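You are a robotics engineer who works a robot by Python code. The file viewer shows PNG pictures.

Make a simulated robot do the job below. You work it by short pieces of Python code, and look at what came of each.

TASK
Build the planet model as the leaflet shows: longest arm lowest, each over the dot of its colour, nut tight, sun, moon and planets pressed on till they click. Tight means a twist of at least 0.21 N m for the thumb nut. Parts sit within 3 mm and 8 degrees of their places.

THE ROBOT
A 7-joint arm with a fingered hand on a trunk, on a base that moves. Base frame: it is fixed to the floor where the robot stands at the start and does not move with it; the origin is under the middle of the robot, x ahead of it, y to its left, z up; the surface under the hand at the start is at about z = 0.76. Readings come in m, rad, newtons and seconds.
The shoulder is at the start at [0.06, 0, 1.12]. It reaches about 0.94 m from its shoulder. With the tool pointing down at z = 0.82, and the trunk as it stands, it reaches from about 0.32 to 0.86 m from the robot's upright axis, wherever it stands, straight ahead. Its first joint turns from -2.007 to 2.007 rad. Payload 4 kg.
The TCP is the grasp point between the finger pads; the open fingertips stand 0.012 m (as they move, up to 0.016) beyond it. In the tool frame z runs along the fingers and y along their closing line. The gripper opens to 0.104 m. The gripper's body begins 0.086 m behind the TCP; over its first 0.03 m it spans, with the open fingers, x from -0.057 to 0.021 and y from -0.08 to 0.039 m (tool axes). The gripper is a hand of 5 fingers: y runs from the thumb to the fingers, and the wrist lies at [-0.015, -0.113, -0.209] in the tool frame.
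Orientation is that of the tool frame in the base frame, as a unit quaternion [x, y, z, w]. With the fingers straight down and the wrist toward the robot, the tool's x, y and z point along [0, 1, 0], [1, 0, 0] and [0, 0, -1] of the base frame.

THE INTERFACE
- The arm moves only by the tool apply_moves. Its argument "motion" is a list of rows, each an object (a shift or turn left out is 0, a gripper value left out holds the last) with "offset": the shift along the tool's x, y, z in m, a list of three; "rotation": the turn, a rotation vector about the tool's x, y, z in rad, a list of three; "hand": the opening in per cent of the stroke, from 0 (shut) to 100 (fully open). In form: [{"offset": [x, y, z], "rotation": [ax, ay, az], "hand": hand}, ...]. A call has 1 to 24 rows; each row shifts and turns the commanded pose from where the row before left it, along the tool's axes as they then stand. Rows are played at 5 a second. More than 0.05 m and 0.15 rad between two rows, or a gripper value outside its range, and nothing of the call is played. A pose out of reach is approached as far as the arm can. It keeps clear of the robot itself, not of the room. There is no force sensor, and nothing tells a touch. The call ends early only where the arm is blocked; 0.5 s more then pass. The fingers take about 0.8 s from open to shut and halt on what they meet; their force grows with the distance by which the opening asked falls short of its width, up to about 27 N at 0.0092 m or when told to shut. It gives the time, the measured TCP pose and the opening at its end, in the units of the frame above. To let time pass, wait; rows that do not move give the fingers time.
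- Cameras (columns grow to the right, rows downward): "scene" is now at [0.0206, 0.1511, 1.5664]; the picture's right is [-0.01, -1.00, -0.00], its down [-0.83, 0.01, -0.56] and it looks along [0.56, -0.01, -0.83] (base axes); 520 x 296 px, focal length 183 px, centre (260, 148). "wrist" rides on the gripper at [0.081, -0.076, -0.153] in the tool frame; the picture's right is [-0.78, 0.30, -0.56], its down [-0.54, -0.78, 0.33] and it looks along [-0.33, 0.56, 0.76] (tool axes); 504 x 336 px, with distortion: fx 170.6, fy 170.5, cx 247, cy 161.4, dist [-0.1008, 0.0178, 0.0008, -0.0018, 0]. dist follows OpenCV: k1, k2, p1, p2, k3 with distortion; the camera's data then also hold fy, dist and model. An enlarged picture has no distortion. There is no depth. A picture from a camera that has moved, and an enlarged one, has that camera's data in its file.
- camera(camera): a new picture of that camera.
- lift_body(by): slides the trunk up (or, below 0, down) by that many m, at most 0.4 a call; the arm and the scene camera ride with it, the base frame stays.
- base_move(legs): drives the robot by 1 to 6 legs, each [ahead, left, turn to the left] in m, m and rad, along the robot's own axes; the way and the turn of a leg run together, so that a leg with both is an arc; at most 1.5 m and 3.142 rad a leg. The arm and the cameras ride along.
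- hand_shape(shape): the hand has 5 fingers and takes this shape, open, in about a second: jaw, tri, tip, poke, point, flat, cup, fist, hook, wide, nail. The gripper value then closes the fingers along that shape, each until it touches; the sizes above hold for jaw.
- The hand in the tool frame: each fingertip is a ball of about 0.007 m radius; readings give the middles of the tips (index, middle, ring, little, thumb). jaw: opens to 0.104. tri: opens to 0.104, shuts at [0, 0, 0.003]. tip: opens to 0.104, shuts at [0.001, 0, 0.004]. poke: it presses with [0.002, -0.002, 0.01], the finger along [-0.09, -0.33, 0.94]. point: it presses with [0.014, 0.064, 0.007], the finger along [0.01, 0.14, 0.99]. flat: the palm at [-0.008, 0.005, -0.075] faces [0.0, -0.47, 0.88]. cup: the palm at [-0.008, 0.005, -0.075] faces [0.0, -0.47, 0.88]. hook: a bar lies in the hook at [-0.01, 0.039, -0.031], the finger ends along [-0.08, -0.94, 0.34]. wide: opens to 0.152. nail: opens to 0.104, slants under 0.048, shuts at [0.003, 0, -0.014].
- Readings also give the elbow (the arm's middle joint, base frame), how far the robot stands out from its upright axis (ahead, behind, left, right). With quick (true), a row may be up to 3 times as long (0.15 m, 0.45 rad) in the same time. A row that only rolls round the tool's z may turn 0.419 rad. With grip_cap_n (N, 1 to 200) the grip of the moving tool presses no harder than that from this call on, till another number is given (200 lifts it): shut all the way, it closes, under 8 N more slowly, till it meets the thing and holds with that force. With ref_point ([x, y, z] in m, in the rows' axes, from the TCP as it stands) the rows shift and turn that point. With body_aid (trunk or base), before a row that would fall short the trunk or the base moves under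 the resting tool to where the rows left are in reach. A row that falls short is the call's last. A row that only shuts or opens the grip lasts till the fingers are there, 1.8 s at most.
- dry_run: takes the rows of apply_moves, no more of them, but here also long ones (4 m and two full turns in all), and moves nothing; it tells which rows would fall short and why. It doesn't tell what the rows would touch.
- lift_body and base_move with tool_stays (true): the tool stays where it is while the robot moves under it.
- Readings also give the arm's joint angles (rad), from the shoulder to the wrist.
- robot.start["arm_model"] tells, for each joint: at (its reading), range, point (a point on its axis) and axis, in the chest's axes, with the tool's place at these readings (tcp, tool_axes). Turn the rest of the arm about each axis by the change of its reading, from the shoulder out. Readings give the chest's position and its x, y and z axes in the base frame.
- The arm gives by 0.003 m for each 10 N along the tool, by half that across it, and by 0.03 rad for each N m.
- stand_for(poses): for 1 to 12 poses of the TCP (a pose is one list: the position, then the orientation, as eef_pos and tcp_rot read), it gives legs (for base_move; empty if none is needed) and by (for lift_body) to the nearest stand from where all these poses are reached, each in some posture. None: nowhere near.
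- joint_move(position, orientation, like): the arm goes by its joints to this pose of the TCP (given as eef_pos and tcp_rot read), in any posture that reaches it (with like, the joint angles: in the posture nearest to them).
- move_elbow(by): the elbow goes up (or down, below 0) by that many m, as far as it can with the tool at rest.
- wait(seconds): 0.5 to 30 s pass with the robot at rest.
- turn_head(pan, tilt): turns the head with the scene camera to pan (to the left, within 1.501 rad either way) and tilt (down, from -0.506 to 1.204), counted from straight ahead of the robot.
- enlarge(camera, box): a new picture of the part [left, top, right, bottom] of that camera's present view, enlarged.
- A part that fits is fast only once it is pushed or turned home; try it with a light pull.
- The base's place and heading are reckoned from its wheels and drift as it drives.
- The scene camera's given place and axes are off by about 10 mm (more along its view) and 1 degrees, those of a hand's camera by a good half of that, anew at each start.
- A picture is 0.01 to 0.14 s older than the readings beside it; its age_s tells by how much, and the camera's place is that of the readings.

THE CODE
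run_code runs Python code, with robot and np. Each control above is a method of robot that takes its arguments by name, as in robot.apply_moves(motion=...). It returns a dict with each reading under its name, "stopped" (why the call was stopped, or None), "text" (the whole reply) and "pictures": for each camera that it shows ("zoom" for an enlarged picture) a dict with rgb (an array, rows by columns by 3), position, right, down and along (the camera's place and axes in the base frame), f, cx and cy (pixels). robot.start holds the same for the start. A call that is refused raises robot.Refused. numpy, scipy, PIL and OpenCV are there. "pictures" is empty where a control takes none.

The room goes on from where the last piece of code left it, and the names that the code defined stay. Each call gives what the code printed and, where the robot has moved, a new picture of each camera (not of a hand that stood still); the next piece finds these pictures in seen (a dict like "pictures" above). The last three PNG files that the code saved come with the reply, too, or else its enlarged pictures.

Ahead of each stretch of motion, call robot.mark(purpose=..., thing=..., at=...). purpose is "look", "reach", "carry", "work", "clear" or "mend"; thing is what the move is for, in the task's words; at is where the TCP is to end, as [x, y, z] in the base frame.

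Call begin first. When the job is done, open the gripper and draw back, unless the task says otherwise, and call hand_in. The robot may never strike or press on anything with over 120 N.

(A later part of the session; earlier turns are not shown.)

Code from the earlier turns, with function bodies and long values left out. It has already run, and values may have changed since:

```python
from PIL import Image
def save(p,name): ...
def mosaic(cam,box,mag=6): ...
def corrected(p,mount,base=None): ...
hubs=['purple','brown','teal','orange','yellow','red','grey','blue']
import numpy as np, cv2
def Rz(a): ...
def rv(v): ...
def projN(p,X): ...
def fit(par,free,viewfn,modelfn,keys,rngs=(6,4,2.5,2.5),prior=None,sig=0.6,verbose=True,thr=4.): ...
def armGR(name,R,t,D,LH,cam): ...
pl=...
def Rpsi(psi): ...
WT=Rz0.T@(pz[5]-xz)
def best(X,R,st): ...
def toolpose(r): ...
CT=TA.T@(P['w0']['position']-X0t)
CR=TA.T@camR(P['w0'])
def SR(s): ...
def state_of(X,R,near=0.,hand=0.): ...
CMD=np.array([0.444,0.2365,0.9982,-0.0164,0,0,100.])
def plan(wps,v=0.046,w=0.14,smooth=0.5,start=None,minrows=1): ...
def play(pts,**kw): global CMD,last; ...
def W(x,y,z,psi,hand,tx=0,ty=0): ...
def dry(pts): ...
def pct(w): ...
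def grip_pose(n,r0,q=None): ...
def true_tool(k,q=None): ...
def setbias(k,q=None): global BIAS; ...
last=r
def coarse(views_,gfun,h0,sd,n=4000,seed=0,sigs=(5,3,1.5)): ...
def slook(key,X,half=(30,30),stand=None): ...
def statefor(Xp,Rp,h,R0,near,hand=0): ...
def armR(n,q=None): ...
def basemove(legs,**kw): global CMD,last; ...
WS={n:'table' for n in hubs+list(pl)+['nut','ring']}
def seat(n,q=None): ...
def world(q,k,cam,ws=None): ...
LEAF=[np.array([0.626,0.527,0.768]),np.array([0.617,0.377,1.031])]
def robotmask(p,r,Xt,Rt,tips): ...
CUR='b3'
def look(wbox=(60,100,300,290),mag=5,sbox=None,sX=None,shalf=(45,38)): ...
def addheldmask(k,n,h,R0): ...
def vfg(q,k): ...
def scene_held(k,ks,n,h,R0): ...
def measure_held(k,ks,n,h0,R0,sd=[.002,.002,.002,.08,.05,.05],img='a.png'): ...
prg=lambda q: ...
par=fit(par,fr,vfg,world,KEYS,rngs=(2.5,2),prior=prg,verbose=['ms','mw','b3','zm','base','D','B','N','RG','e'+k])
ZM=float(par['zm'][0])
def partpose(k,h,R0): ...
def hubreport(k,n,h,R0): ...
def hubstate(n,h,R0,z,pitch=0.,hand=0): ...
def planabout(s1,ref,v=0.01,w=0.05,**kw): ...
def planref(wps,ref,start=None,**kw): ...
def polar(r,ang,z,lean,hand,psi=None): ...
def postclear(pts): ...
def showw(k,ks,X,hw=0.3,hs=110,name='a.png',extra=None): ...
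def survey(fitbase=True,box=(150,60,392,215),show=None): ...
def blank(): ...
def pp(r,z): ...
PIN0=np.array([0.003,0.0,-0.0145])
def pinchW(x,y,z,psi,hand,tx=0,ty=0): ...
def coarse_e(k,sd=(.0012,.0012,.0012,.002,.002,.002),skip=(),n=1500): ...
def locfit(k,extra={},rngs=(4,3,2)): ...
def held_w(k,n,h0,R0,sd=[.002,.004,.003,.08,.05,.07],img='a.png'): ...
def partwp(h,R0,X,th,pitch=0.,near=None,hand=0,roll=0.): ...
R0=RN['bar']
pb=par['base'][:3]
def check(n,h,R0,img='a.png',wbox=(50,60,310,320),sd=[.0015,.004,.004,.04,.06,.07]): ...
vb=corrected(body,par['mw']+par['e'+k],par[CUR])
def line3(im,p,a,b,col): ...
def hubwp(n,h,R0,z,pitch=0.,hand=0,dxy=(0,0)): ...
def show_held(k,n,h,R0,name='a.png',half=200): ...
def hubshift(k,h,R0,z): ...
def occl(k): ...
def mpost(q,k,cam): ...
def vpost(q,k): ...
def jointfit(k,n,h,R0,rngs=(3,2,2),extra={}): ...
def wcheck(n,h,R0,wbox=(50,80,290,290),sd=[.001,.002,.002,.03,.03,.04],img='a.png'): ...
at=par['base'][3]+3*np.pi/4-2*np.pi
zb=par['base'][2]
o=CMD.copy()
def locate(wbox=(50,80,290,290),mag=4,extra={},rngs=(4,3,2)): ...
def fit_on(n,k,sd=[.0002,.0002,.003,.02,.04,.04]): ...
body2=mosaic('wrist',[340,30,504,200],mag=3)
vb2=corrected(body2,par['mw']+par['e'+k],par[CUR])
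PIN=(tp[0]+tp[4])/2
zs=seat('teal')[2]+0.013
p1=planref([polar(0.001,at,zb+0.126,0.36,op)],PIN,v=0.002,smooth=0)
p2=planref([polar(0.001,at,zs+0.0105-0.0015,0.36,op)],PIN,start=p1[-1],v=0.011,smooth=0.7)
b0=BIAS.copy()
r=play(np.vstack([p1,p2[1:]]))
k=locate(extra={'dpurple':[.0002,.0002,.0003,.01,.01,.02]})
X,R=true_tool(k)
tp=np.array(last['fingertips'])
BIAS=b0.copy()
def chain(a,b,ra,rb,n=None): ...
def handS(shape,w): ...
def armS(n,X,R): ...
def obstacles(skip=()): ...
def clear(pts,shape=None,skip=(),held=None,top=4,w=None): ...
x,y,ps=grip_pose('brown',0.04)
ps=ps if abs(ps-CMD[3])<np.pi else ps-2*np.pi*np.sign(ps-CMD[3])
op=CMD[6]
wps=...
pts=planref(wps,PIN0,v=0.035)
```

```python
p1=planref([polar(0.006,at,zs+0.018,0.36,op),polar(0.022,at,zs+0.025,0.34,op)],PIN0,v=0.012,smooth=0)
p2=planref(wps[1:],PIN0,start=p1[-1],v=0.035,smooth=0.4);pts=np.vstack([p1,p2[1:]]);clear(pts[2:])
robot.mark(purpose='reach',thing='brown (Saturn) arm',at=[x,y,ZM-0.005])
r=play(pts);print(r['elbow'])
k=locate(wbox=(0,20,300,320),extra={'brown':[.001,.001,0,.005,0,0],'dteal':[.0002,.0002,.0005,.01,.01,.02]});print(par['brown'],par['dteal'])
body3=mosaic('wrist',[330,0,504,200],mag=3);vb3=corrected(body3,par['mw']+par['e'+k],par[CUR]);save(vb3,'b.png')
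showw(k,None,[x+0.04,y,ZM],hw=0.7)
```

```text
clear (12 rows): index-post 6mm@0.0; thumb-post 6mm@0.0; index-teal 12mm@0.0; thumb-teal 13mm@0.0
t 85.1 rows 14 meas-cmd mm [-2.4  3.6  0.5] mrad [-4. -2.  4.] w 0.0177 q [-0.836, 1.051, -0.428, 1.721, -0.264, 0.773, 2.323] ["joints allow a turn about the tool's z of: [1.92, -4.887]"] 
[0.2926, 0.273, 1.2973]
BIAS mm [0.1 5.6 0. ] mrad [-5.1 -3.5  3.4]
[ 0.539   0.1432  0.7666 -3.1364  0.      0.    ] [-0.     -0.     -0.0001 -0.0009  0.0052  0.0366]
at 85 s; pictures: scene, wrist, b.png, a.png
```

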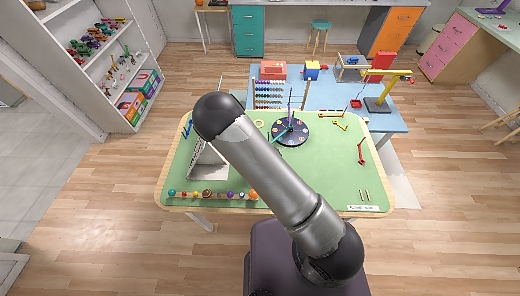

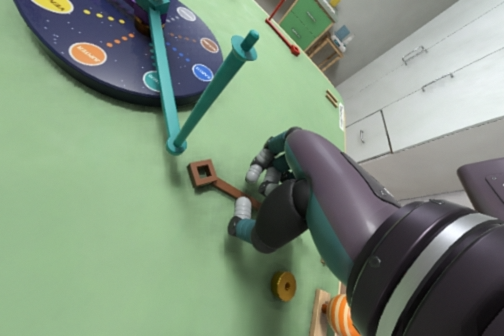

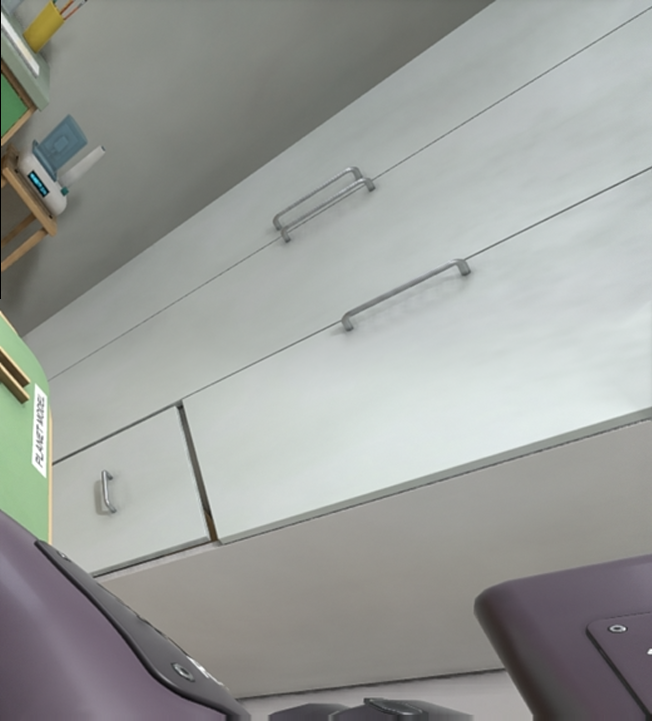

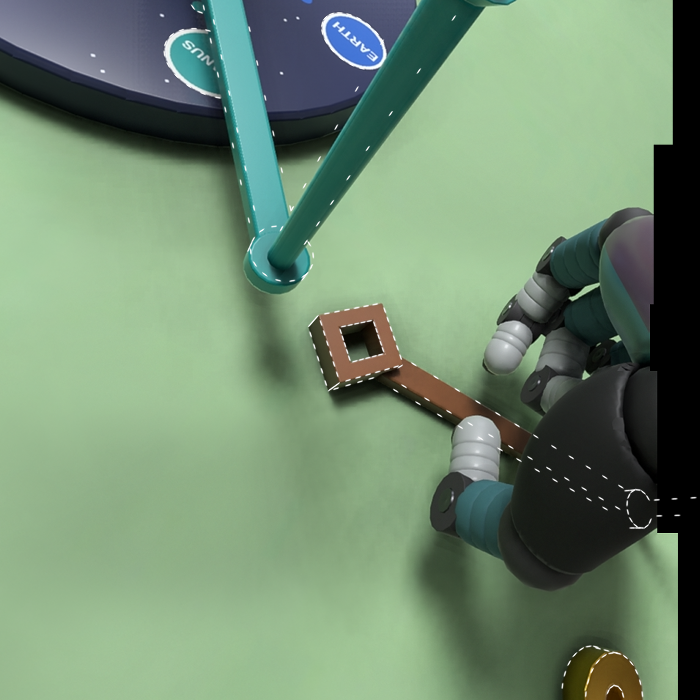

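```python
def pinch_bar(n,r0,psi_near=None):
    x,y,ps=grip_pose(n,r0);ps+=2*np.pi*np.round((CMD[3]-ps)/(2*np.pi));hand=CMD[6]
    pts=planref([W(x,y,ZM+0.022,ps,hand),W(x,y,ZM+0.0088,ps,hand)],PIN0,v=0.012)
    g=pts[-1].copy();g[6]=0
    r=play(np.vstack([pts,g]),grip_cap_n=8);print(r['fingertips']);WS[n]='hand'
    assert 0.006<r['gripper_width']<0.012
pinch_bar('brown',0.04)
robot.mark(purpose='carry',thing='brown (Saturn) arm',at=[0.654,-0.004,0.82])
u=CMD.copy();u[2]+=0.02;u[0]-=0.004
r=play(np.vstack([CMD,CMD,plan([u],v=0.008)[1:]]),grip_cap_n=22);print(r['fingertips'])
k,_=look(wbox=(130,110,270,240),mag=4)
h=held_w(k,'brown',[0.043,0,-0.005,0.06,0.02,0],R0,img='a.png')
```

```text
t 87.0 rows 5 meas-cmd mm [-1.5  1.6  1.6] mrad [-4. -8.  5.] w 0.0092 q [-0.817, 1.119, -0.419, 1.681, -0.253, 0.752, 2.323] ["joints allow a turn about the tool's z of: [1.92, -2.269]"] 
[[0.0023, 0.0096, -0.0139], [-0.0098, -0.0044, -0.0472], [-0.0243, -0.0069, -0.0555], [-0.0361, -0.0081, -0.0619], [0.0013, -0.0142, -0.0147]]
t 88.5 rows 5 meas-cmd mm [-0.7  1.2  1.1] mrad [-2. -6.  5.] w 0.0058 q [-0.829, 1.065, -0.429, 1.717, -0.255, 0.764, 2.309] ["joints allow a turn about the tool's z of: [1.92, -2.793]"] 
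[[0.0042, 0.0093, -0.0141], [-0.0088, -0.0026, -0.0588], [-0.0252, -0.0048, -0.0657], [-0.0373, -0.0063, -0.0702], [0.0032, -0.0124, -0.0146]]
n {'w33': 65} med|r| 0.31
  h [ 0.0427 -0.0011 -0.0054  0.0599  0.0098 -0.0141] sd [0.0002 0.0004 0.0006 0.0147 0.0126 0.0072]
at 88 s; pictures: scene, wrist, a.png
```

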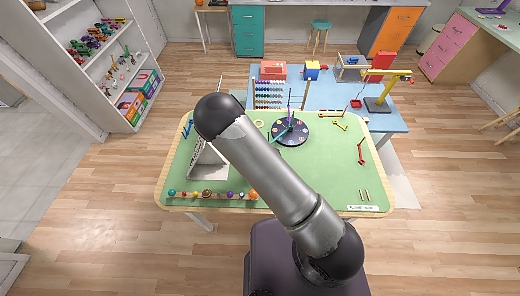

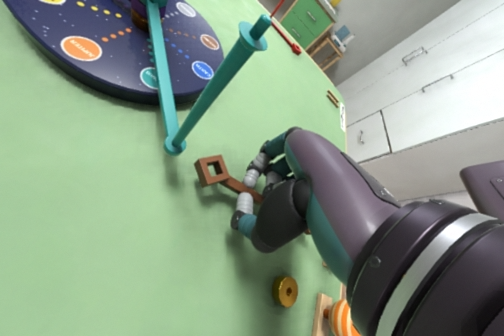

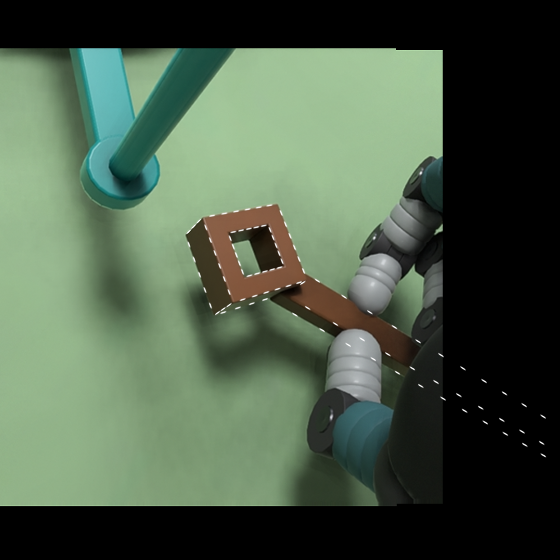

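```python
BIAS=np.array([1.5,2.8,0,-4,-3,4,0])*1e-3
thb=par['base'][3]+5*np.pi/4-2*np.pi
def heldS(n,h,R0): return armS(n,h[:3],rv(h[3:6])@R0)
def easeout(pts):
    "split the last rows so that the arrival is slow"
    a,b,c=pts[-3],pts[-2],pts[-1];return np.vstack([pts[:-1],b+(c-b)*0.7,c])
wps=[partwp(h,R0,[0.522,0.125,0.85],-3.10),partwp(h,R0,[0.56,0.08,0.945],-2.85),partwp(h,R0,pb+[-0.025,0.008,0.170],thb-0.06),partwp(h,R0,pb+[0,0,0.154],thb,-0.01)]
pts=easeout(planref(wps,h[:3],v=0.033));clear(pts,held=heldS('brown',h,R0),w=0.006);dry(pts)
r=play(pts);print(r['fingertips'])
k,h=wcheck('brown',h,R0,sd=[.0015,.004,.004,.04,.06,.07])
```

```text
clear (12 rows): HELD-post -2mm@12.0; HELD-teal 20mm@0.7; thumb-post 33mm@12.0; index-post 34mm@12.0
dry: every row is in reach
fingertips at the last pose, as now bent (base frame): [[0.66, -0.009, 0.947], [0.642, -0.005, 0.991], [0.627, -0.015, 0.998], [0.618, -0.022, 1.003], [0.645, 0.006, 0.947]]
t 91.3 rows 12 meas-cmd mm [-1.3  3.1 -1.7] mrad [-5. -0.  6.] w 0.0057 q [-0.428, 0.771, -0.48, 1.653, -0.618, 0.443, 1.499] ["joints allow a turn about the tool's z of: [2.269, -4.014]"] 
[[0.0042, 0.0093, -0.0141], [-0.0078, -0.0029, -0.0596], [-0.0245, -0.0059, -0.066], [-0.0373, -0.0059, -0.0706], [0.0032, -0.0124, -0.0146]]
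n {'w34': 64} med|r| 0.51
  h [ 0.0431 -0.0013 -0.006   0.0749  0.0252 -0.017 ] sd [0.0002 0.0004 0.0005 0.0115 0.0101 0.0059]
h [ 0.0431 -0.0013 -0.006   0.0755  0.0246 -0.0167]
BIAS mm [ 1.4  5.5 -1.2] mrad [-6.5 -1.6  4.5]
hub in arm axes: off mm [-2.13 -2.1 ] over disk 153.2 (seat 38.3) roll,pitch(+=far end down),yaw mrad [-17.   6.   0.]
at 91 s; pictures: scene, wrist, a.png
```

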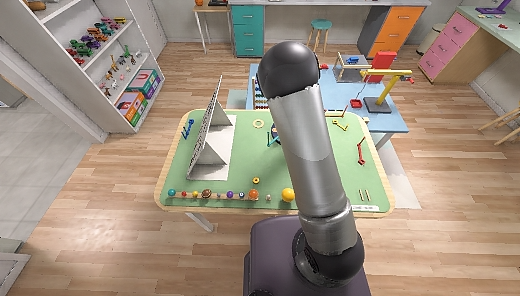

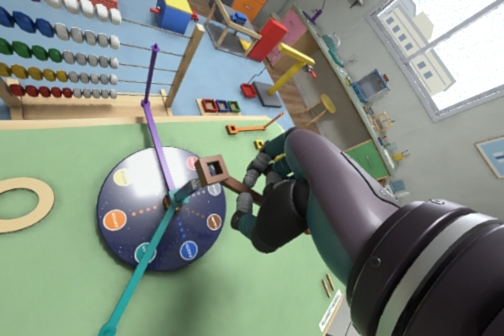

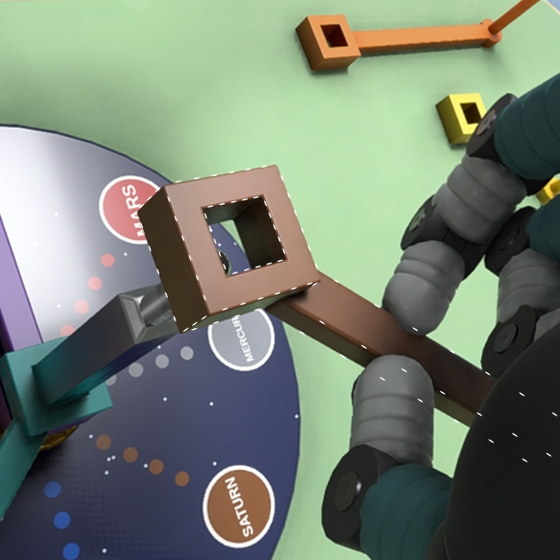

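```python
def onto_pin(n,h,R0,z1=0.1155,pitch=-0.02,z0=0.151):
    p1=planref([hubwp(n,h,R0,z0,pitch)],h[:3],v=0.0035,w=0.03,smooth=0)
    p2=planref([hubwp(n,h,R0,z1,pitch)],h[:3],start=p1[-1],v=0.011,smooth=0.6)
    return play(np.vstack([p1,p2[1:]]))
r=onto_pin('brown',h,R0);print(r['fingertips'])
k,h=wcheck('brown',h,R0)
```

```text
t 93.1 rows 7 meas-cmd mm [-0.7  3.8 -1.5] mrad [-5. -1.  6.] w 0.0057 q [-0.468, 0.874, -0.527, 1.644, -0.632, 0.393, 1.571] ["joints allow a turn about the tool's z of: [2.269, -0.873]"] 
[[0.0042, 0.0093, -0.0141], [-0.0078, -0.0029, -0.0596], [-0.0245, -0.0059, -0.066], [-0.0373, -0.0059, -0.0706], [0.0032, -0.0124, -0.0146]]
n {'w35': 60} med|r| 0.56
  h [ 0.0431 -0.0012 -0.0059  0.0733  0.0277 -0.0179] sd [0.0002 0.0004 0.0006 0.0124 0.0106 0.0062]
h [ 0.0431 -0.0013 -0.0059  0.0747  0.028  -0.0184]
BIAS mm [ 1.2  6.7 -0.9] mrad [-6.5 -1.7  4.7]
hub in arm axes: off mm [-0.6  -0.63] over disk 115.5 (seat 38.3) roll,pitch(+=far end down),yaw mrad [  1. -17.   2.]
at 93 s; pictures: scene, wrist, a.png
```

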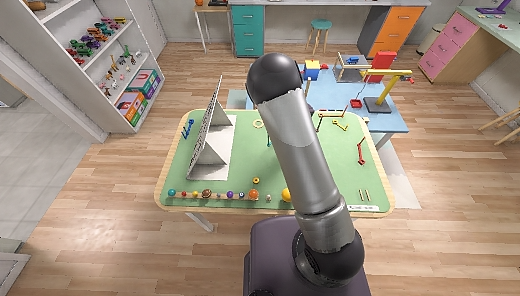

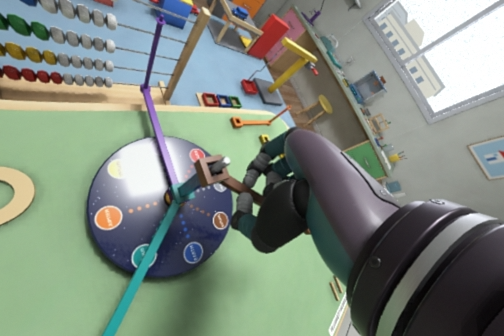

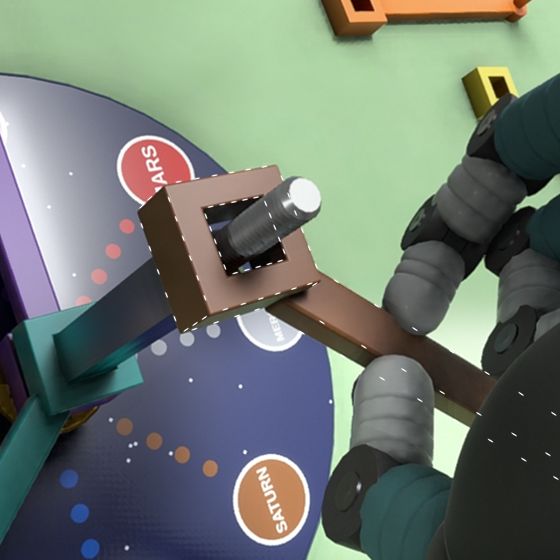

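```python
def enter(n,h,R0,z0,z1,pitch=-0.02,v=0.003,dx=0):
    a=hubwp(n,h,R0,z0,pitch,dxy=(armR(n)@[dx,0,0])[:2]);b=a.copy();b[2]+=z1-z0
    p1=planref([a],h[:3],v=0.002,w=0.04,smooth=0);p2=planref([b],h[:3],start=p1[-1],v=v,smooth=0)
    return play(np.vstack([p1,p2[1:]]))
r=enter('brown',h,R0,0.1145,0.107);print(r['fingertips'])
k,h=wcheck('brown',h,R0,sd=[.001,.003,.004,.05,.08,.04])
```

```text
t 94.3 rows 4 meas-cmd mm [-0.5  1.3 -1.1] mrad [-3.  3. -0.] w 0.0057 q [-0.464, 0.897, -0.532, 1.641, -0.63, 0.374, 1.58] ["joints allow a turn about the tool's z of: [2.269, -0.873]"] 
[[0.0042, 0.0093, -0.0141], [-0.0078, -0.0029, -0.0596], [-0.0245, -0.0059, -0.066], [-0.0373, -0.0059, -0.0706], [0.0032, -0.0124, -0.0146]]
n {'w36': 60} med|r| 0.46
  h [ 0.0426 -0.0021 -0.0123  0.0581  0.1658 -0.0386] sd [0.0002 0.0003 0.0005 0.0112 0.0102 0.0061]
h [ 0.0426 -0.0022 -0.0125  0.0565  0.1664 -0.0383]
BIAS mm [ 1.8  5.4 -0.6] mrad [-3.5  0.7  0.8]
hub in arm axes: off mm [0.57 0.15] over disk 113.8 (seat 38.3) roll,pitch(+=far end down),yaw mrad [ 19. 122.  29.]
at 98 s; pictures: scene, wrist, a.png
```

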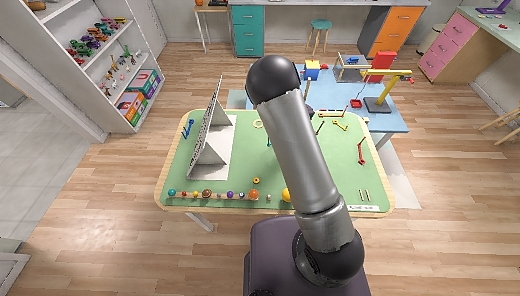

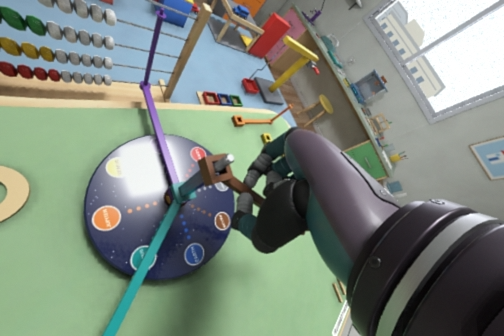

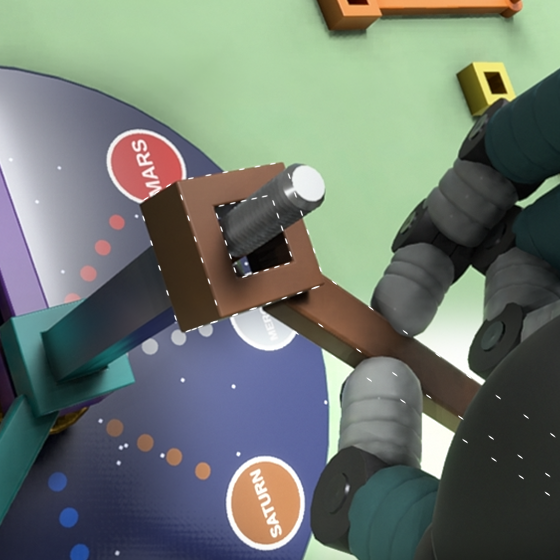

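```python
r=play(planref([hubwp('brown',h,R0,0.1135,-0.03)],h[:3],v=0.002,w=0.04,smooth=0.4));print(r['fingertips'])
k,h=wcheck('brown',h,R0,sd=[.001,.003,.003,.04,.05,.04])
```

```text
t 102.0 rows 5 meas-cmd mm [-0.9  1.5 -0.7] mrad [ 2. -2.  5.] w 0.0057 q [-0.426, 0.913, -0.449, 1.525, -0.621, 0.616, 1.468] ["joints allow a turn about the tool's z of: [1.745, -3.316]"] 
[[0.0042, 0.0093, -0.0141], [-0.0072, -0.0023, -0.0596], [-0.0249, -0.0038, -0.0642], [-0.0373, -0.0059, -0.0706], [0.0032, -0.0124, -0.0146]]
n {'w37': 66} med|r| 0.45
  h [ 0.043   0.001  -0.0135  0.027   0.2127  0.022 ] sd [0.0002 0.0003 0.0005 0.0103 0.0101 0.0066]
h [ 0.043   0.001  -0.0135  0.0269  0.2123  0.0224]
BIAS mm [ 0.7  6.1 -0.6] mrad [-1.1 -6.7  6.4]
hub in arm axes: off mm [-0.21  1.9 ] over disk 114.3 (seat 38.3) roll,pitch(+=far end down),yaw mrad [ 38.   8. -54.]
at 105 s; pictures: scene, wrist, a.png
```

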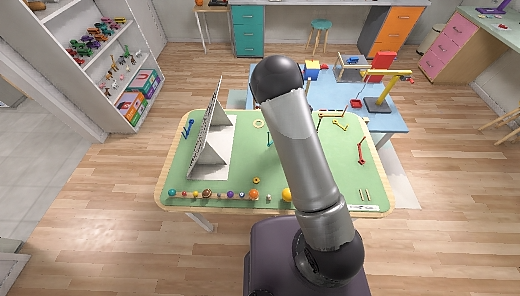

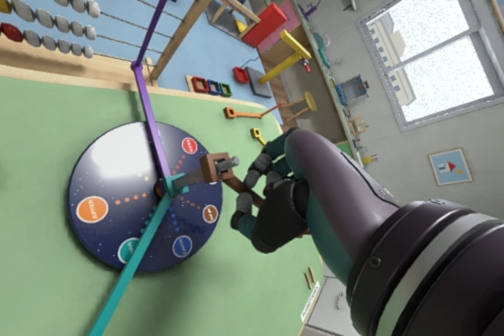

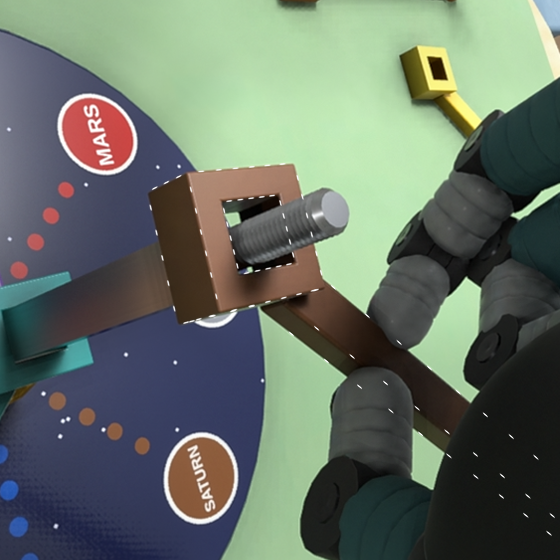

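```python
r=play(planref([hubwp('brown',h,R0,0.1140,-0.025)],h[:3],v=0.001,w=0.03,smooth=0.3));print(r['fingertips'])
k,h=wcheck('brown',h,R0,sd=[.001,.003,.003,.04,.05,.04])
```

```text
t 109.2 rows 3 meas-cmd mm [ 0.8  1.6 -2.3] mrad [-1. -3.  6.] w 0.006 q [-0.387, 0.904, -0.408, 1.51, -0.618, 0.627, 1.379] ["joints allow a turn about the tool's z of: [1.745, -3.142]"] 
[[0.0042, 0.0093, -0.0141], [-0.0072, -0.0023, -0.0596], [-0.0249, -0.0038, -0.0642], [-0.0373, -0.0059, -0.0706], [0.0032, -0.0124, -0.0146]]
n {'w38': 66} med|r| 0.42
  h [ 0.043   0.0004 -0.0122  0.0183  0.1929  0.0058] sd [0.0002 0.0003 0.0005 0.0101 0.0099 0.006 ]
h [ 0.043   0.0004 -0.0123  0.0182  0.1919  0.0065]
BIAS mm [ 1.   5.8 -1.9] mrad [-6.5 -5.4  5.8]
hub in arm axes: off mm [0.23 0.15] over disk 111.1 (seat 38.3) roll,pitch(+=far end down),yaw mrad [  8. -44.  11.]
at 113 s; pictures: scene, wrist, a.png
```

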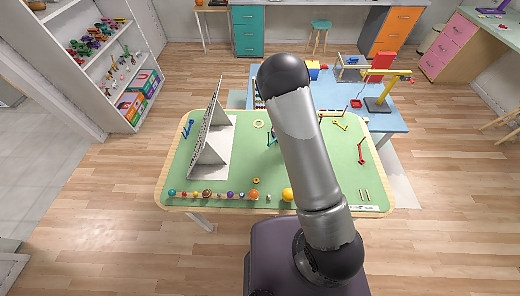

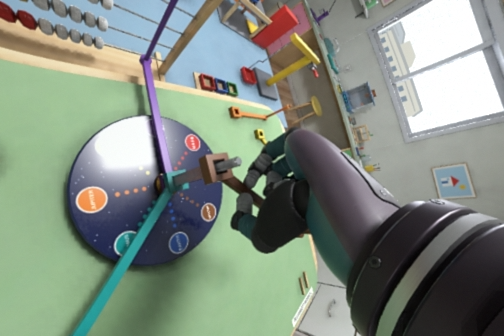

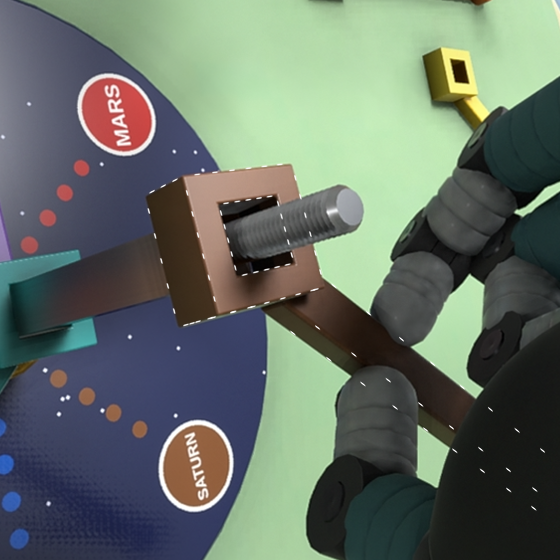

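```python
s=CMD.copy();s[2]-=0.011
r=play(plan([s],v=0.004,smooth=0));print(r['fingertips'])
k,h=wcheck('brown',h,R0,sd=[.001,.003,.004,.04,.08,.04])
```

```text
t 116.4 rows 3 meas-cmd mm [-0.6  2.2 -0.4] mrad [-4. -2.  4.] w 0.0055 q [-0.391, 0.925, -0.414, 1.51, -0.62, 0.611, 1.395] ["joints allow a turn about the tool's z of: [1.745, -3.142]"] 
[[0.0042, 0.0093, -0.0141], [-0.0072, -0.0023, -0.0596], [-0.0249, -0.0038, -0.0642], [-0.0373, -0.0059, -0.0706], [0.0023, -0.0123, -0.0154]]
n {'w39': 61} med|r| 0.44
  h [ 0.0421 -0.0002 -0.0168  0.0555  0.2748  0.0008] sd [0.0002 0.0003 0.0005 0.011  0.0097 0.0061]
h [ 0.0421 -0.0002 -0.0168  0.0563  0.2747  0.0005]
BIAS mm [ 1.3  5.6 -1.2] mrad [-6.4 -5.1  6.3]
hub in arm axes: off mm [-0.   -0.24] over disk 105.4 (seat 38.3) roll,pitch(+=far end down),yaw mrad [-32.  38.  14.]
at 120 s; pictures: scene, wrist, a.png
```

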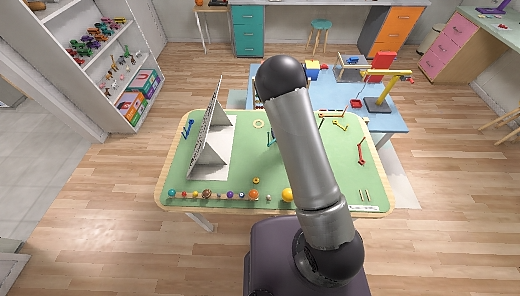

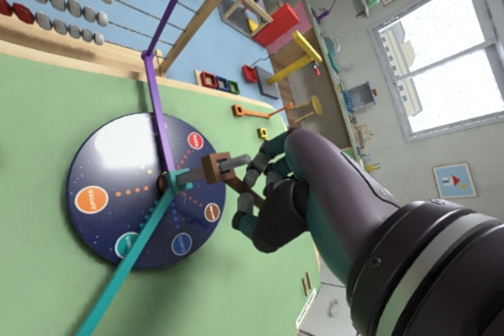

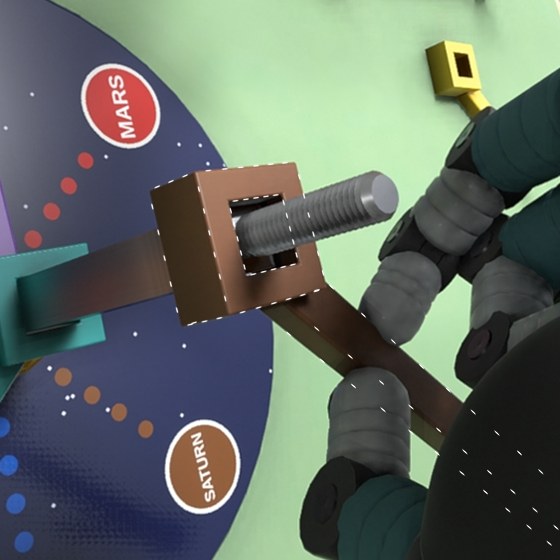

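```python
WS['brown']='on';par['dbrown']=np.array([0,0,0.067,0,0,0.11]);op=pct(0.0186)
robot.mark(purpose='work',thing='brown (Saturn) arm',at=[pb[0],pb[1],zb+0.046])
o=CMD.copy();o[6]=op
wps=[polar(0.040,thb,zb+0.133,-0.12,op),polar(0.022,thb,zb+0.137,0.17,op),polar(0.001,thb,zb+0.134,0.36,op)]
pts=np.vstack([CMD,o,planref(wps,PIN0,start=o,v=0.015,w=0.12)]);clear(pts[3:])
r=play(pts)
k=locate();fit_on('brown',k)
def tipreport(k,n):
    X,R=true_tool(k);tp=np.array(last['fingertips']);print('tips in arm axes',[np.round(armR(n).T@(X+R@tp[i]-pb)*1e3,1) for i in(0,4)])
tipreport(k,'brown');showw(k,None,pb+[0,0,0.11],hw=0.3)
```

```text
clear (6 rows): thumb-post 4mm@6.0; index-post 5mm@6.0; index-brown 5mm@6.0; thumb-brown 6mm@6.0
t 123.6 rows 9 meas-cmd mm [-1.3  3.  -1.8] mrad [-1. -6.  7.] w 0.0194 q [-0.372, 0.831, -0.485, 1.724, -0.501, -0.005, 1.602] ["joints allow a turn about the tool's z of: [2.618, -6.283]"] 
BIAS mm [ 1.1  5.5 -0.1] mrad [-1.7 -6.7  7. ]
brown off seat mm [-0.  -0.  67.2] yaw,roll,pitch mrad [-13.  -8. 117.]
tips in arm axes [array([  0.8,  16.8, 134.7]), array([  1.7, -18.2, 135.4])]
at 124 s; pictures: scene, wrist, a.png
```

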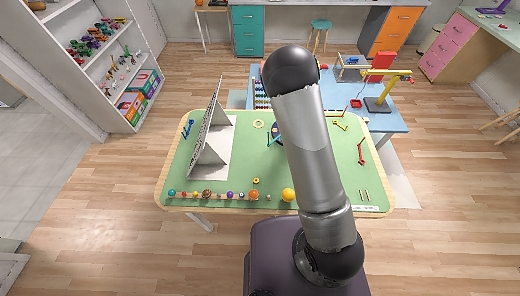

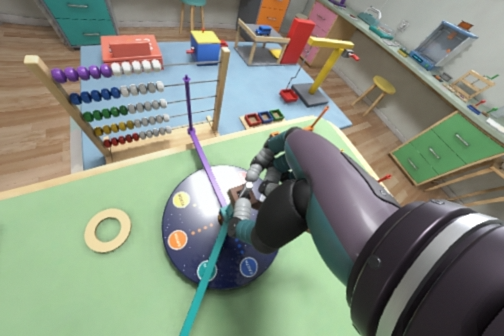

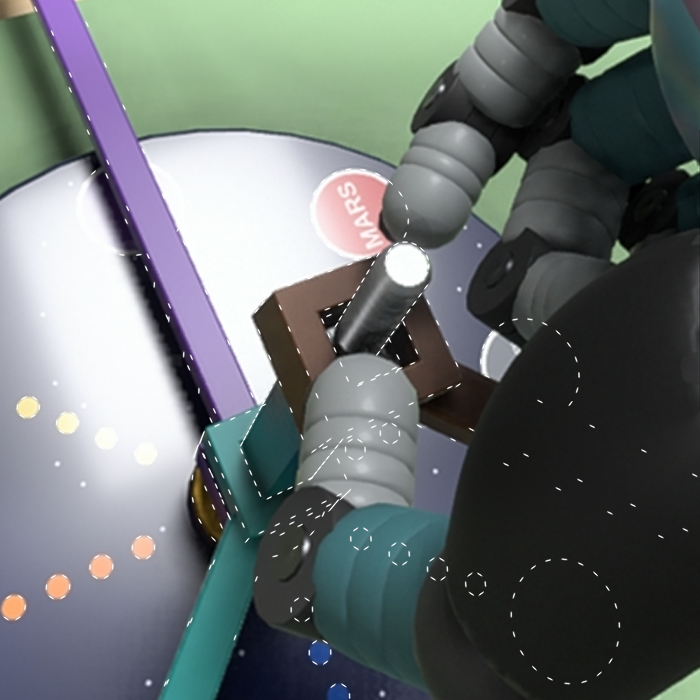

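```python
def press_down(n,ang,zfrom,psi=None,lean=0.36,r_=0.0):
    tp=np.array(last['fingertips']);PIN=(tp[0]+tp[4])/2;op=CMD[6];zs=seat(n)[2]+0.013;b0=BIAS.copy()
    p1=planref([polar(r_,ang,zfrom+0.011+0.002,lean,op,psi),polar(r_,ang,zfrom+0.011-0.007,lean,op,psi)],PIN,v=0.004,smooth=0)
    p2=planref([polar(r_,ang,zs+0.011-0.0018,lean,op,psi)],PIN,start=p1[-1],v=0.011,smooth=0.6);clear(p2,skip=('post',n))
    r=play(p1);m=state_of(*toolpose(r),CMD[3])
    if (m-CMD)[2]>0.0035: print('stuck');return False
    r=play(p2)
    for m_ in hubs:
        if WS[m_]=='on': par['d'+m_]=np.zeros(6)
    k=locate();print('bias change',np.round((BIAS-b0)*1e3,1));fit_on(n,k);tipreport(k,n);showw(k,None,pb+[0,0,zs-zb],hw=0.3);BIAS[:]=b0;return k
k=press_down('brown',thb,zb+0.1054+0.013)
```

```text
clear (7 rows): thumb-teal 11mm@7.0; index-teal 11mm@7.0; index-purple 23mm@7.0; thumb-purple 23mm@7.0
t 124.9 rows 4 meas-cmd mm [-0.6  2.4 -0.3] mrad [ 4. -7.  8.] w 0.0195 q [-0.382, 0.866, -0.497, 1.717, -0.485, -0.03, 1.607] ["joints allow a turn about the tool's z of: [2.618, -6.283]"] 
t 127.1 rows 7 meas-cmd mm [-1.3  1.5 -0. ] mrad [ 4. -7.  8.] w 0.0189 q [-0.422, 1.044, -0.557, 1.681, -0.393, -0.141, 1.628] ["joints allow a turn about the tool's z of: [2.618, -6.109]"] 
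BIAS mm [0.8 4.1 1.5] mrad [ 1.9 -6.8  8.4]
bias change [-0.3 -1.5  1.6  3.5 -0.1  1.4  0. ]
brown off seat mm [ 0.  -0.  -0.2] yaw,roll,pitch mrad [-13. -17.  19.]
tips in arm axes [array([ 0.6, 18.4, 61.8]), array([  1.8, -15.2,  61.8])]
at 127 s; pictures: scene, wrist, a.png
```

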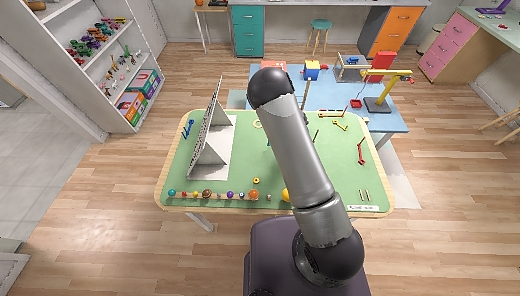

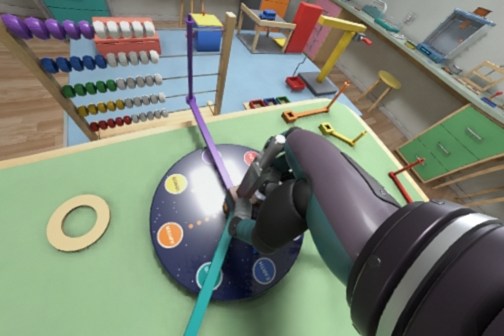

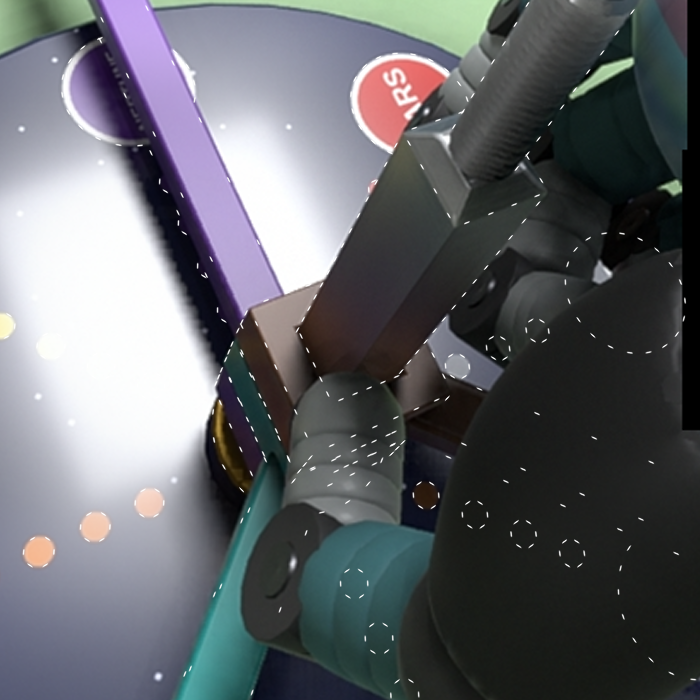

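```python
def colprofile(v,zs,name):
    "unwarp a picture to azimuth (columns) by height at x=0 (rows)"
    ys=np.linspace(0.25,-0.15,800);zz=np.linspace(*zs,200)
    Y,Zz=np.meshgrid(ys,zz);X=np.stack([np.full_like(Y,0.03),Y,Zz],-1);uv=projN(v,X)-0.5
    im=cv2.remap(v['rgb'],uv[...,0].astype(np.float32),uv[...,1].astype(np.float32),cv2.INTER_LINEAR);return np.clip(im*2.0,0,255).astype(np.uint8)
print(vb['position'],vb2['position'],vb3['position'],last['robot x, y, heading'])
Image.fromarray(np.vstack([colprofile(vb,(1.1,0.7),''),colprofile(vb2,(1.1,0.7),''),colprofile(vb3,(1.1,0.7),'')])).save('a.png')
```

```text
[0.7526 0.0728 1.0872] [0.7504 0.0585 1.0685] [0.5665 0.2182 0.9392] [0.0297, 0.0487, -0.011]
at 127 s; pictures: a.png
```

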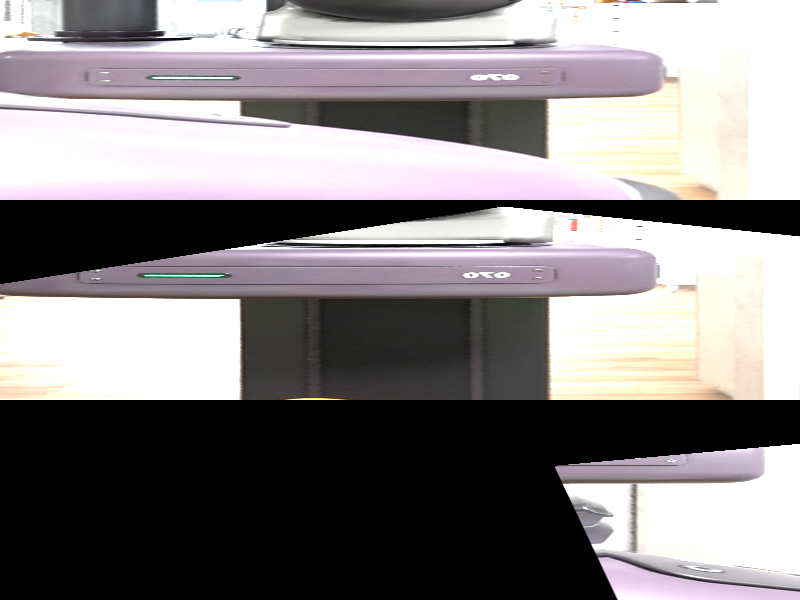

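```python
for n_ in('purple','teal','brown'): par['d'+n_]=np.array([0,0,0,0,0,0.03])
zs=seat('brown')[2]+0.013;op=CMD[6];ox,oy=par['orange'][:2];pso=par['orange'][3]+np.pi/2
p1=planref([polar(0.006,thb,zs+0.018,0.36,op),polar(0.022,thb,zs+0.025,0.34,op)],PIN0,v=0.012,smooth=0)
p2=planref([polar(0.04,thb+0.3,zs+0.04,0.25,op,psi=CMD[3]+0.1),W(0.71,-0.09,0.885,-0.35,op),W(ox,oy,0.845,pso,op)],PIN0,start=p1[-1],v=0.04,smooth=0.4)
pts=np.vstack([p1,p2[1:]]);clear(pts[2:])
robot.mark(purpose='reach',thing='orange (Jupiter) arm',at=[ox,oy,ZM+0.015])
r=play(pts)
def shape(s):
    global last
    last=robot.hand_shape(shape=s);CMD[6]=100;return last
shape('tri');BIAS=np.array([-1,3,-1,0,0,3,0])*1e-3
pts=plan([W(ox,oy,ZM+0.04,pso,pct(0.036))],v=0.02);pts[1:,6]=pts[-1,6];r=play(pts);print(r['fingertips'])
k=locate(wbox=(0,20,330,336),extra={'orange':[.001,.001,0,.005,0,0]});print(par['orange'])
showw(k,None,[ox,oy,ZM],hw=0.6)
```

```text
clear (10 rows): thumb-post 6mm@0.0; index-post 6mm@0.0; index-brown 13mm@0.0; thumb-brown 13mm@0.0
t 130.2 rows 12 meas-cmd mm [-2.  -0.4 -3.3] mrad [ 2. -1.  7.] w 0.0176 q [0.658, 1.442, 0.843, 0.77, -0.892, 0.55, -0.033] ["joints allow a turn about the tool's z of: [1.396, -0.524]"] 
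t 133.5 rows 4 meas-cmd mm [-2.5  1.  -1. ] mrad [ 3. -1.  4.] w 0.0361 q [0.634, 1.47, 0.812, 0.761, -0.902, 0.511, -0.01] ["joints allow a turn about the tool's z of: [1.222, -0.524]"] 
[[0.0081, 0.025, 0.0042], [-0.0086, 0.025, 0.0038], [-0.0251, -0.0073, -0.0555], [-0.0364, -0.0081, -0.0617], [0.0006, -0.0254, 0.0032]]
BIAS mm [-1.1  3.2 -0.6] mrad [-1.8 -4.3  0.5]
[ 0.8024 -0.1752  0.7666 -1.6314  0.      0.    ]
at 133 s; pictures: scene, wrist, a.png
```

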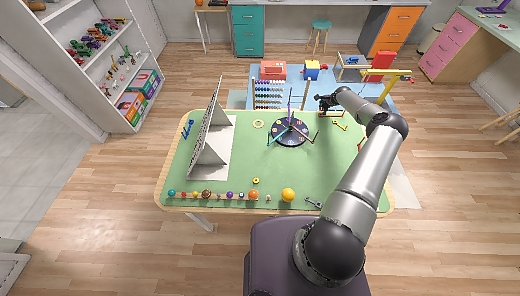

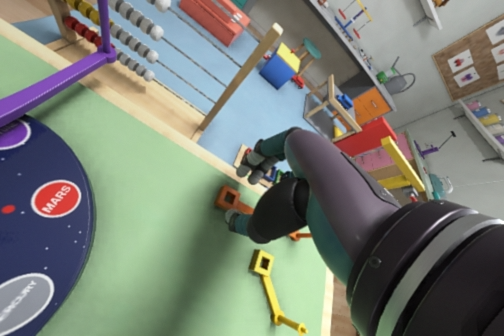

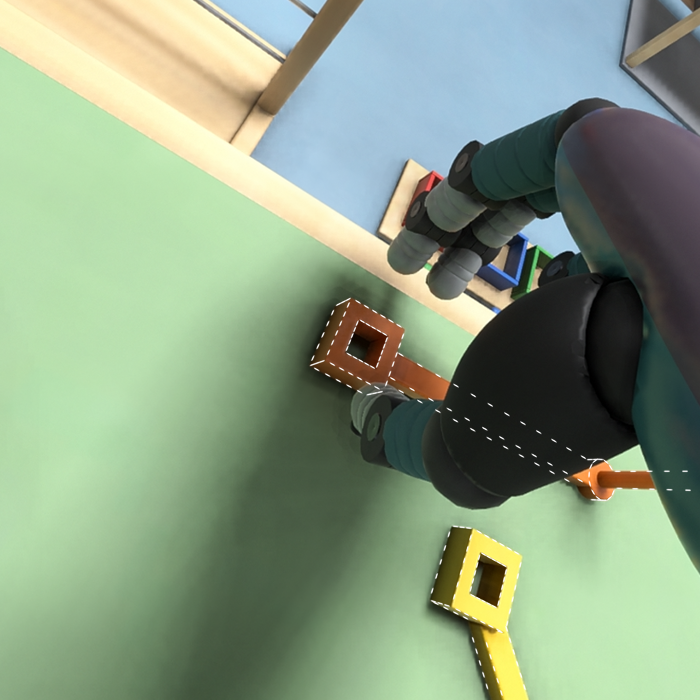

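```python
def hub_grip(n,psi,cap=20,dx=0.0):
    x,y=par[n][:2]+(Rpsi(psi)@[dx,0,0])[:2];hand=CMD[6]
    pts=plan([W(x,y,ZM+0.027,psi,hand),W(x,y,ZM+0.0137,psi,hand)],v=0.012)
    g=pts[-1].copy();g[6]=0
    r=play(np.vstack([pts,g]),grip_cap_n=cap);print(r['fingertips']);WS[n]='hand'
    assert 0.02<r['gripper_width']<0.027
    R0=Rpsi(psi).T@Rz(par[n][3]);return R0
pso=par['orange'][3]+np.pi/2
R0=hub_grip('orange',pso)
robot.mark(purpose='carry',thing='orange (Jupiter) arm',at=[pb[0],pb[1],0.85])
u=CMD.copy();u[2]+=0.022
r=play(plan([u],v=0.008));print(r['fingertips'])
k,_=look(wbox=(170,130,330,270),mag=5)
h=held_w(k,'orange',[0.0,0,0.0145,0.03,0.0,0],R0,img='a.png')
```

```text
t 135.6 rows 5 meas-cmd mm [-2.2  1.   0.1] mrad [-1.  3.  2.] w 0.0187 q [0.618, 1.531, 0.82, 0.703, -0.887, 0.503, -0.052] ["joints allow a turn about the tool's z of: [1.222, -0.524]"] 
[[0.0087, 0.0143, 0.0038], [-0.0093, 0.0148, 0.0039], [-0.0251, -0.0073, -0.0555], [-0.0364, -0.0081, -0.0617], [-0.0006, -0.0208, 0.0034]]
Traceback (most recent call last):
  File "code82", line 10, in <module>
    R0=hub_grip('orange',pso)
  File "code82", line 7, in hub_grip
    assert 0.02<r['gripper_width']<0.027
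           ^^^^^^^^^^^^^^^^^^^^^^^^^^^^^
AssertionError
at 136 s; pictures: scene, wrist
```

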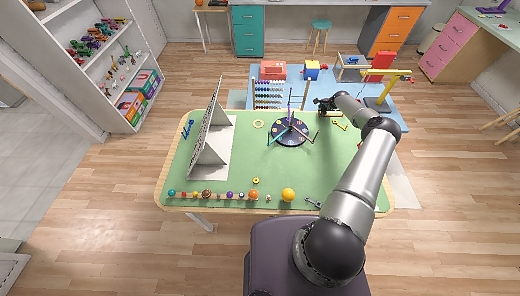

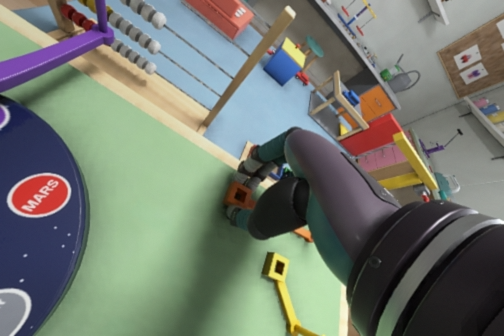

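```python
R0=Rpsi(pso).T@Rz(par['orange'][3])
k,_=look(wbox=(170,130,330,270),mag=5)
h=held_w(k,'orange',[0.0,-0.003,0.0145,0.0,0.0,0],R0,img='a.png',sd=[.002,.002,.002,.03,.03,.03])
```

```text
n {'w43': 52} med|r| 0.32
  h [ 0.0004 -0.002   0.0135 -0.0056 -0.0033 -0.0072] sd [0.0006 0.0006 0.001  0.0187 0.0074 0.004 ]
at 136 s; pictures: a.png
```

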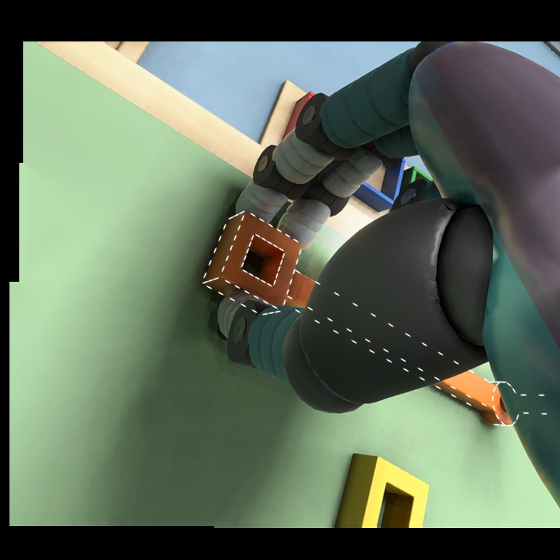

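```python
def hub_grip(n,psi,cap=20,dx=0.0):
    x,y=par[n][:2]+(Rpsi(psi)@[dx,0,0])[:2];hand=CMD[6]
    pts=plan([W(x,y,ZM+0.027,psi,hand),W(x,y,ZM+0.0137,psi,hand)],v=0.012)
    g=pts[-1].copy();g[6]=0
    r=play(np.vstack([pts,g]),grip_cap_n=cap);print(r['fingertips']);WS[n]='hand'
    assert 0.016<r['gripper_width']<0.027
    return Rpsi(psi).T@Rz(par[n][3])
robot.mark(purpose='carry',thing='orange (Jupiter) arm',at=[pb[0],pb[1],0.85])
u=CMD.copy();u[2]+=0.022
r=play(plan([u],v=0.008));print(r['fingertips'])
k,_=look(wbox=(170,130,330,270),mag=5)
h=held_w(k,'orange',h,R0,img='a.png',sd=[.002,.002,.002,.04,.04,.03])
```

```text
t 137.0 rows 4 meas-cmd mm [-1.9  1.9 -0.4] mrad [-1.  3.  2.] w 0.0187 q [0.628, 1.485, 0.815, 0.74, -0.878, 0.517, -0.037] ["joints allow a turn about the tool's z of: [1.222, -0.524]"] 
[[0.0087, 0.0143, 0.0038], [-0.0095, 0.015, 0.0032], [-0.0251, -0.005, -0.0653], [-0.0361, -0.0068, -0.0701], [0.0002, -0.0181, 0.0026]]
n {'w44': 48} med|r| 0.35
  h [ 0.0009 -0.0009  0.0117 -0.0047  0.0118  0.0014] sd [0.0006 0.0006 0.0011 0.0188 0.0072 0.0037]
at 137 s; pictures: scene, wrist, a.png
```

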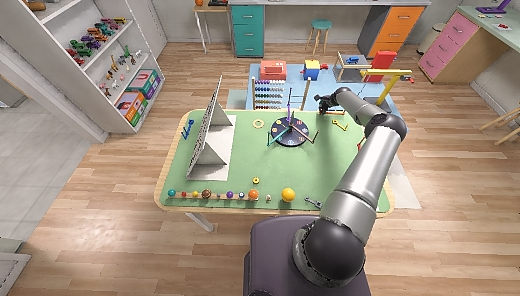

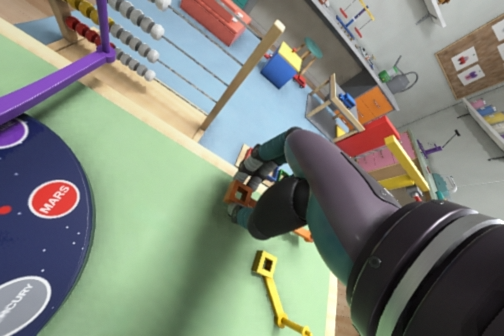

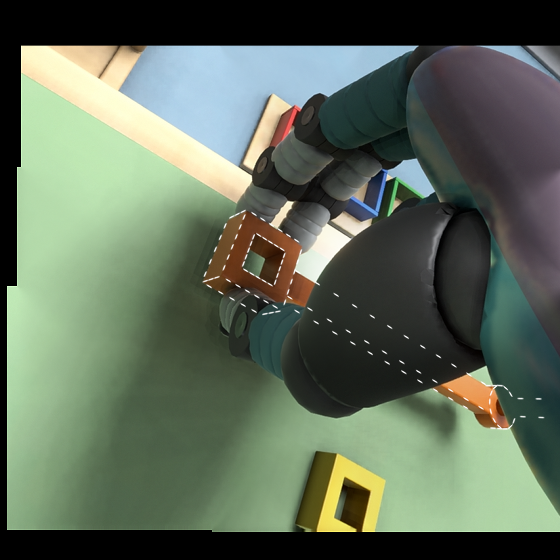

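```python
tho=par['base'][3]+np.pi/2-2*np.pi
for st in [(0.13,0.21,-0.011,1.12),(0.13,0.21,-0.011,1.17),(0.13,0.25,-0.011,1.17),(0.15,0.23,-0.011,1.12),(0.15,0.23,-0.011,1.16)]:
    print(st,[best([pb[0],pb[1],z],Rpsi(tho+np.pi/2),st) for z in(0.955,0.85)])
D_=np.array([0.12,0.18,0])
def hubwp2(h,R0,X,th,psi,pitch=0.,hand=0):
    s=statefor(X,Rz(th)@rv([0,pitch,0]),h,R0,psi,hand);s[:3]=X;return s-BIAS
pre=pb+[0,0,0.175]-D_
wps=[hubwp2(h,R0,[0.78,-0.17,0.86],-1.68,-0.1),hubwp2(h,R0,[0.68,-0.165,0.955],-2.5,-0.9),hubwp2(h,R0,pre,tho,tho+np.pi/2)]
pts=planref(wps,h[:3],v=0.04,w=0.148);clear(pts,held=heldS('orange',h,R0),w=0.02);r=dry(pts)
```

```text
(0.13, 0.21, -0.011, 1.12) [(-10, array([ 0.19,  1.08, -0.2 ,  0.86,  0.  ,  1.84,  2.85]), np.float64(0.15), (-60, 0)), (-30, array([ 0.06,  1.3 , -0.54,  0.85,  0.32,  1.7 ,  2.73]), np.float64(0.27), (-80, 70))]
(0.13, 0.21, -0.011, 1.17) [(-20, array([ 0.12,  1.17, -0.38,  0.87,  0.15,  1.76,  2.79]), np.float64(0.22), (-70, 0)), (-40, array([ 0.02,  1.43, -0.69,  0.8 ,  0.49,  1.68,  2.69]), np.float64(0.31), (-80, 70))]
(0.13, 0.25, -0.011, 1.17) [(-20, array([ 0.19,  1.21, -0.37,  0.78,  0.12,  1.79,  2.74]), np.float64(0.22), (-70, 10)), (-30, array([ 0.16,  1.43, -0.52,  0.71,  0.3 ,  1.68,  2.71]), np.float64(0.29), (-80, 10))]
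(0.15, 0.23, -0.011, 1.12) [(-20, array([ 0.13,  1.06, -0.4 ,  0.94,  0.11,  1.79,  2.73]), np.float64(0.22), (-70, 10)), (-30, array([ 0.07,  1.26, -0.55,  0.94,  0.3 ,  1.65,  2.68]), np.float64(0.32), (-80, 70))]
(0.15, 0.23, -0.011, 1.16) [(-20, array([ 0.14,  1.12, -0.39,  0.95,  0.13,  1.72,  2.74]), np.float64(0.26), (-80, 0)), (-40, array([ 0.02,  1.38, -0.7 ,  0.9 ,  0.46,  1.63,  2.63]), np.float64(0.37), (-80, 70))]
clear (24 rows): HELD-brown 33mm@24.0; HELD-yellow 35mm@0.0; thumb-yellow 62mm@0.0; curl-yellow 69mm@0.0
dry: every row is in reach
fingertips at the last pose, as now bent (base frame): [[0.549, -0.164, 0.968], [0.55, -0.146, 0.969], [0.57, -0.133, 1.037], [0.573, -0.122, 1.042], [0.582, -0.157, 0.969]]
at 137 s; pictures: scene, wrist
```

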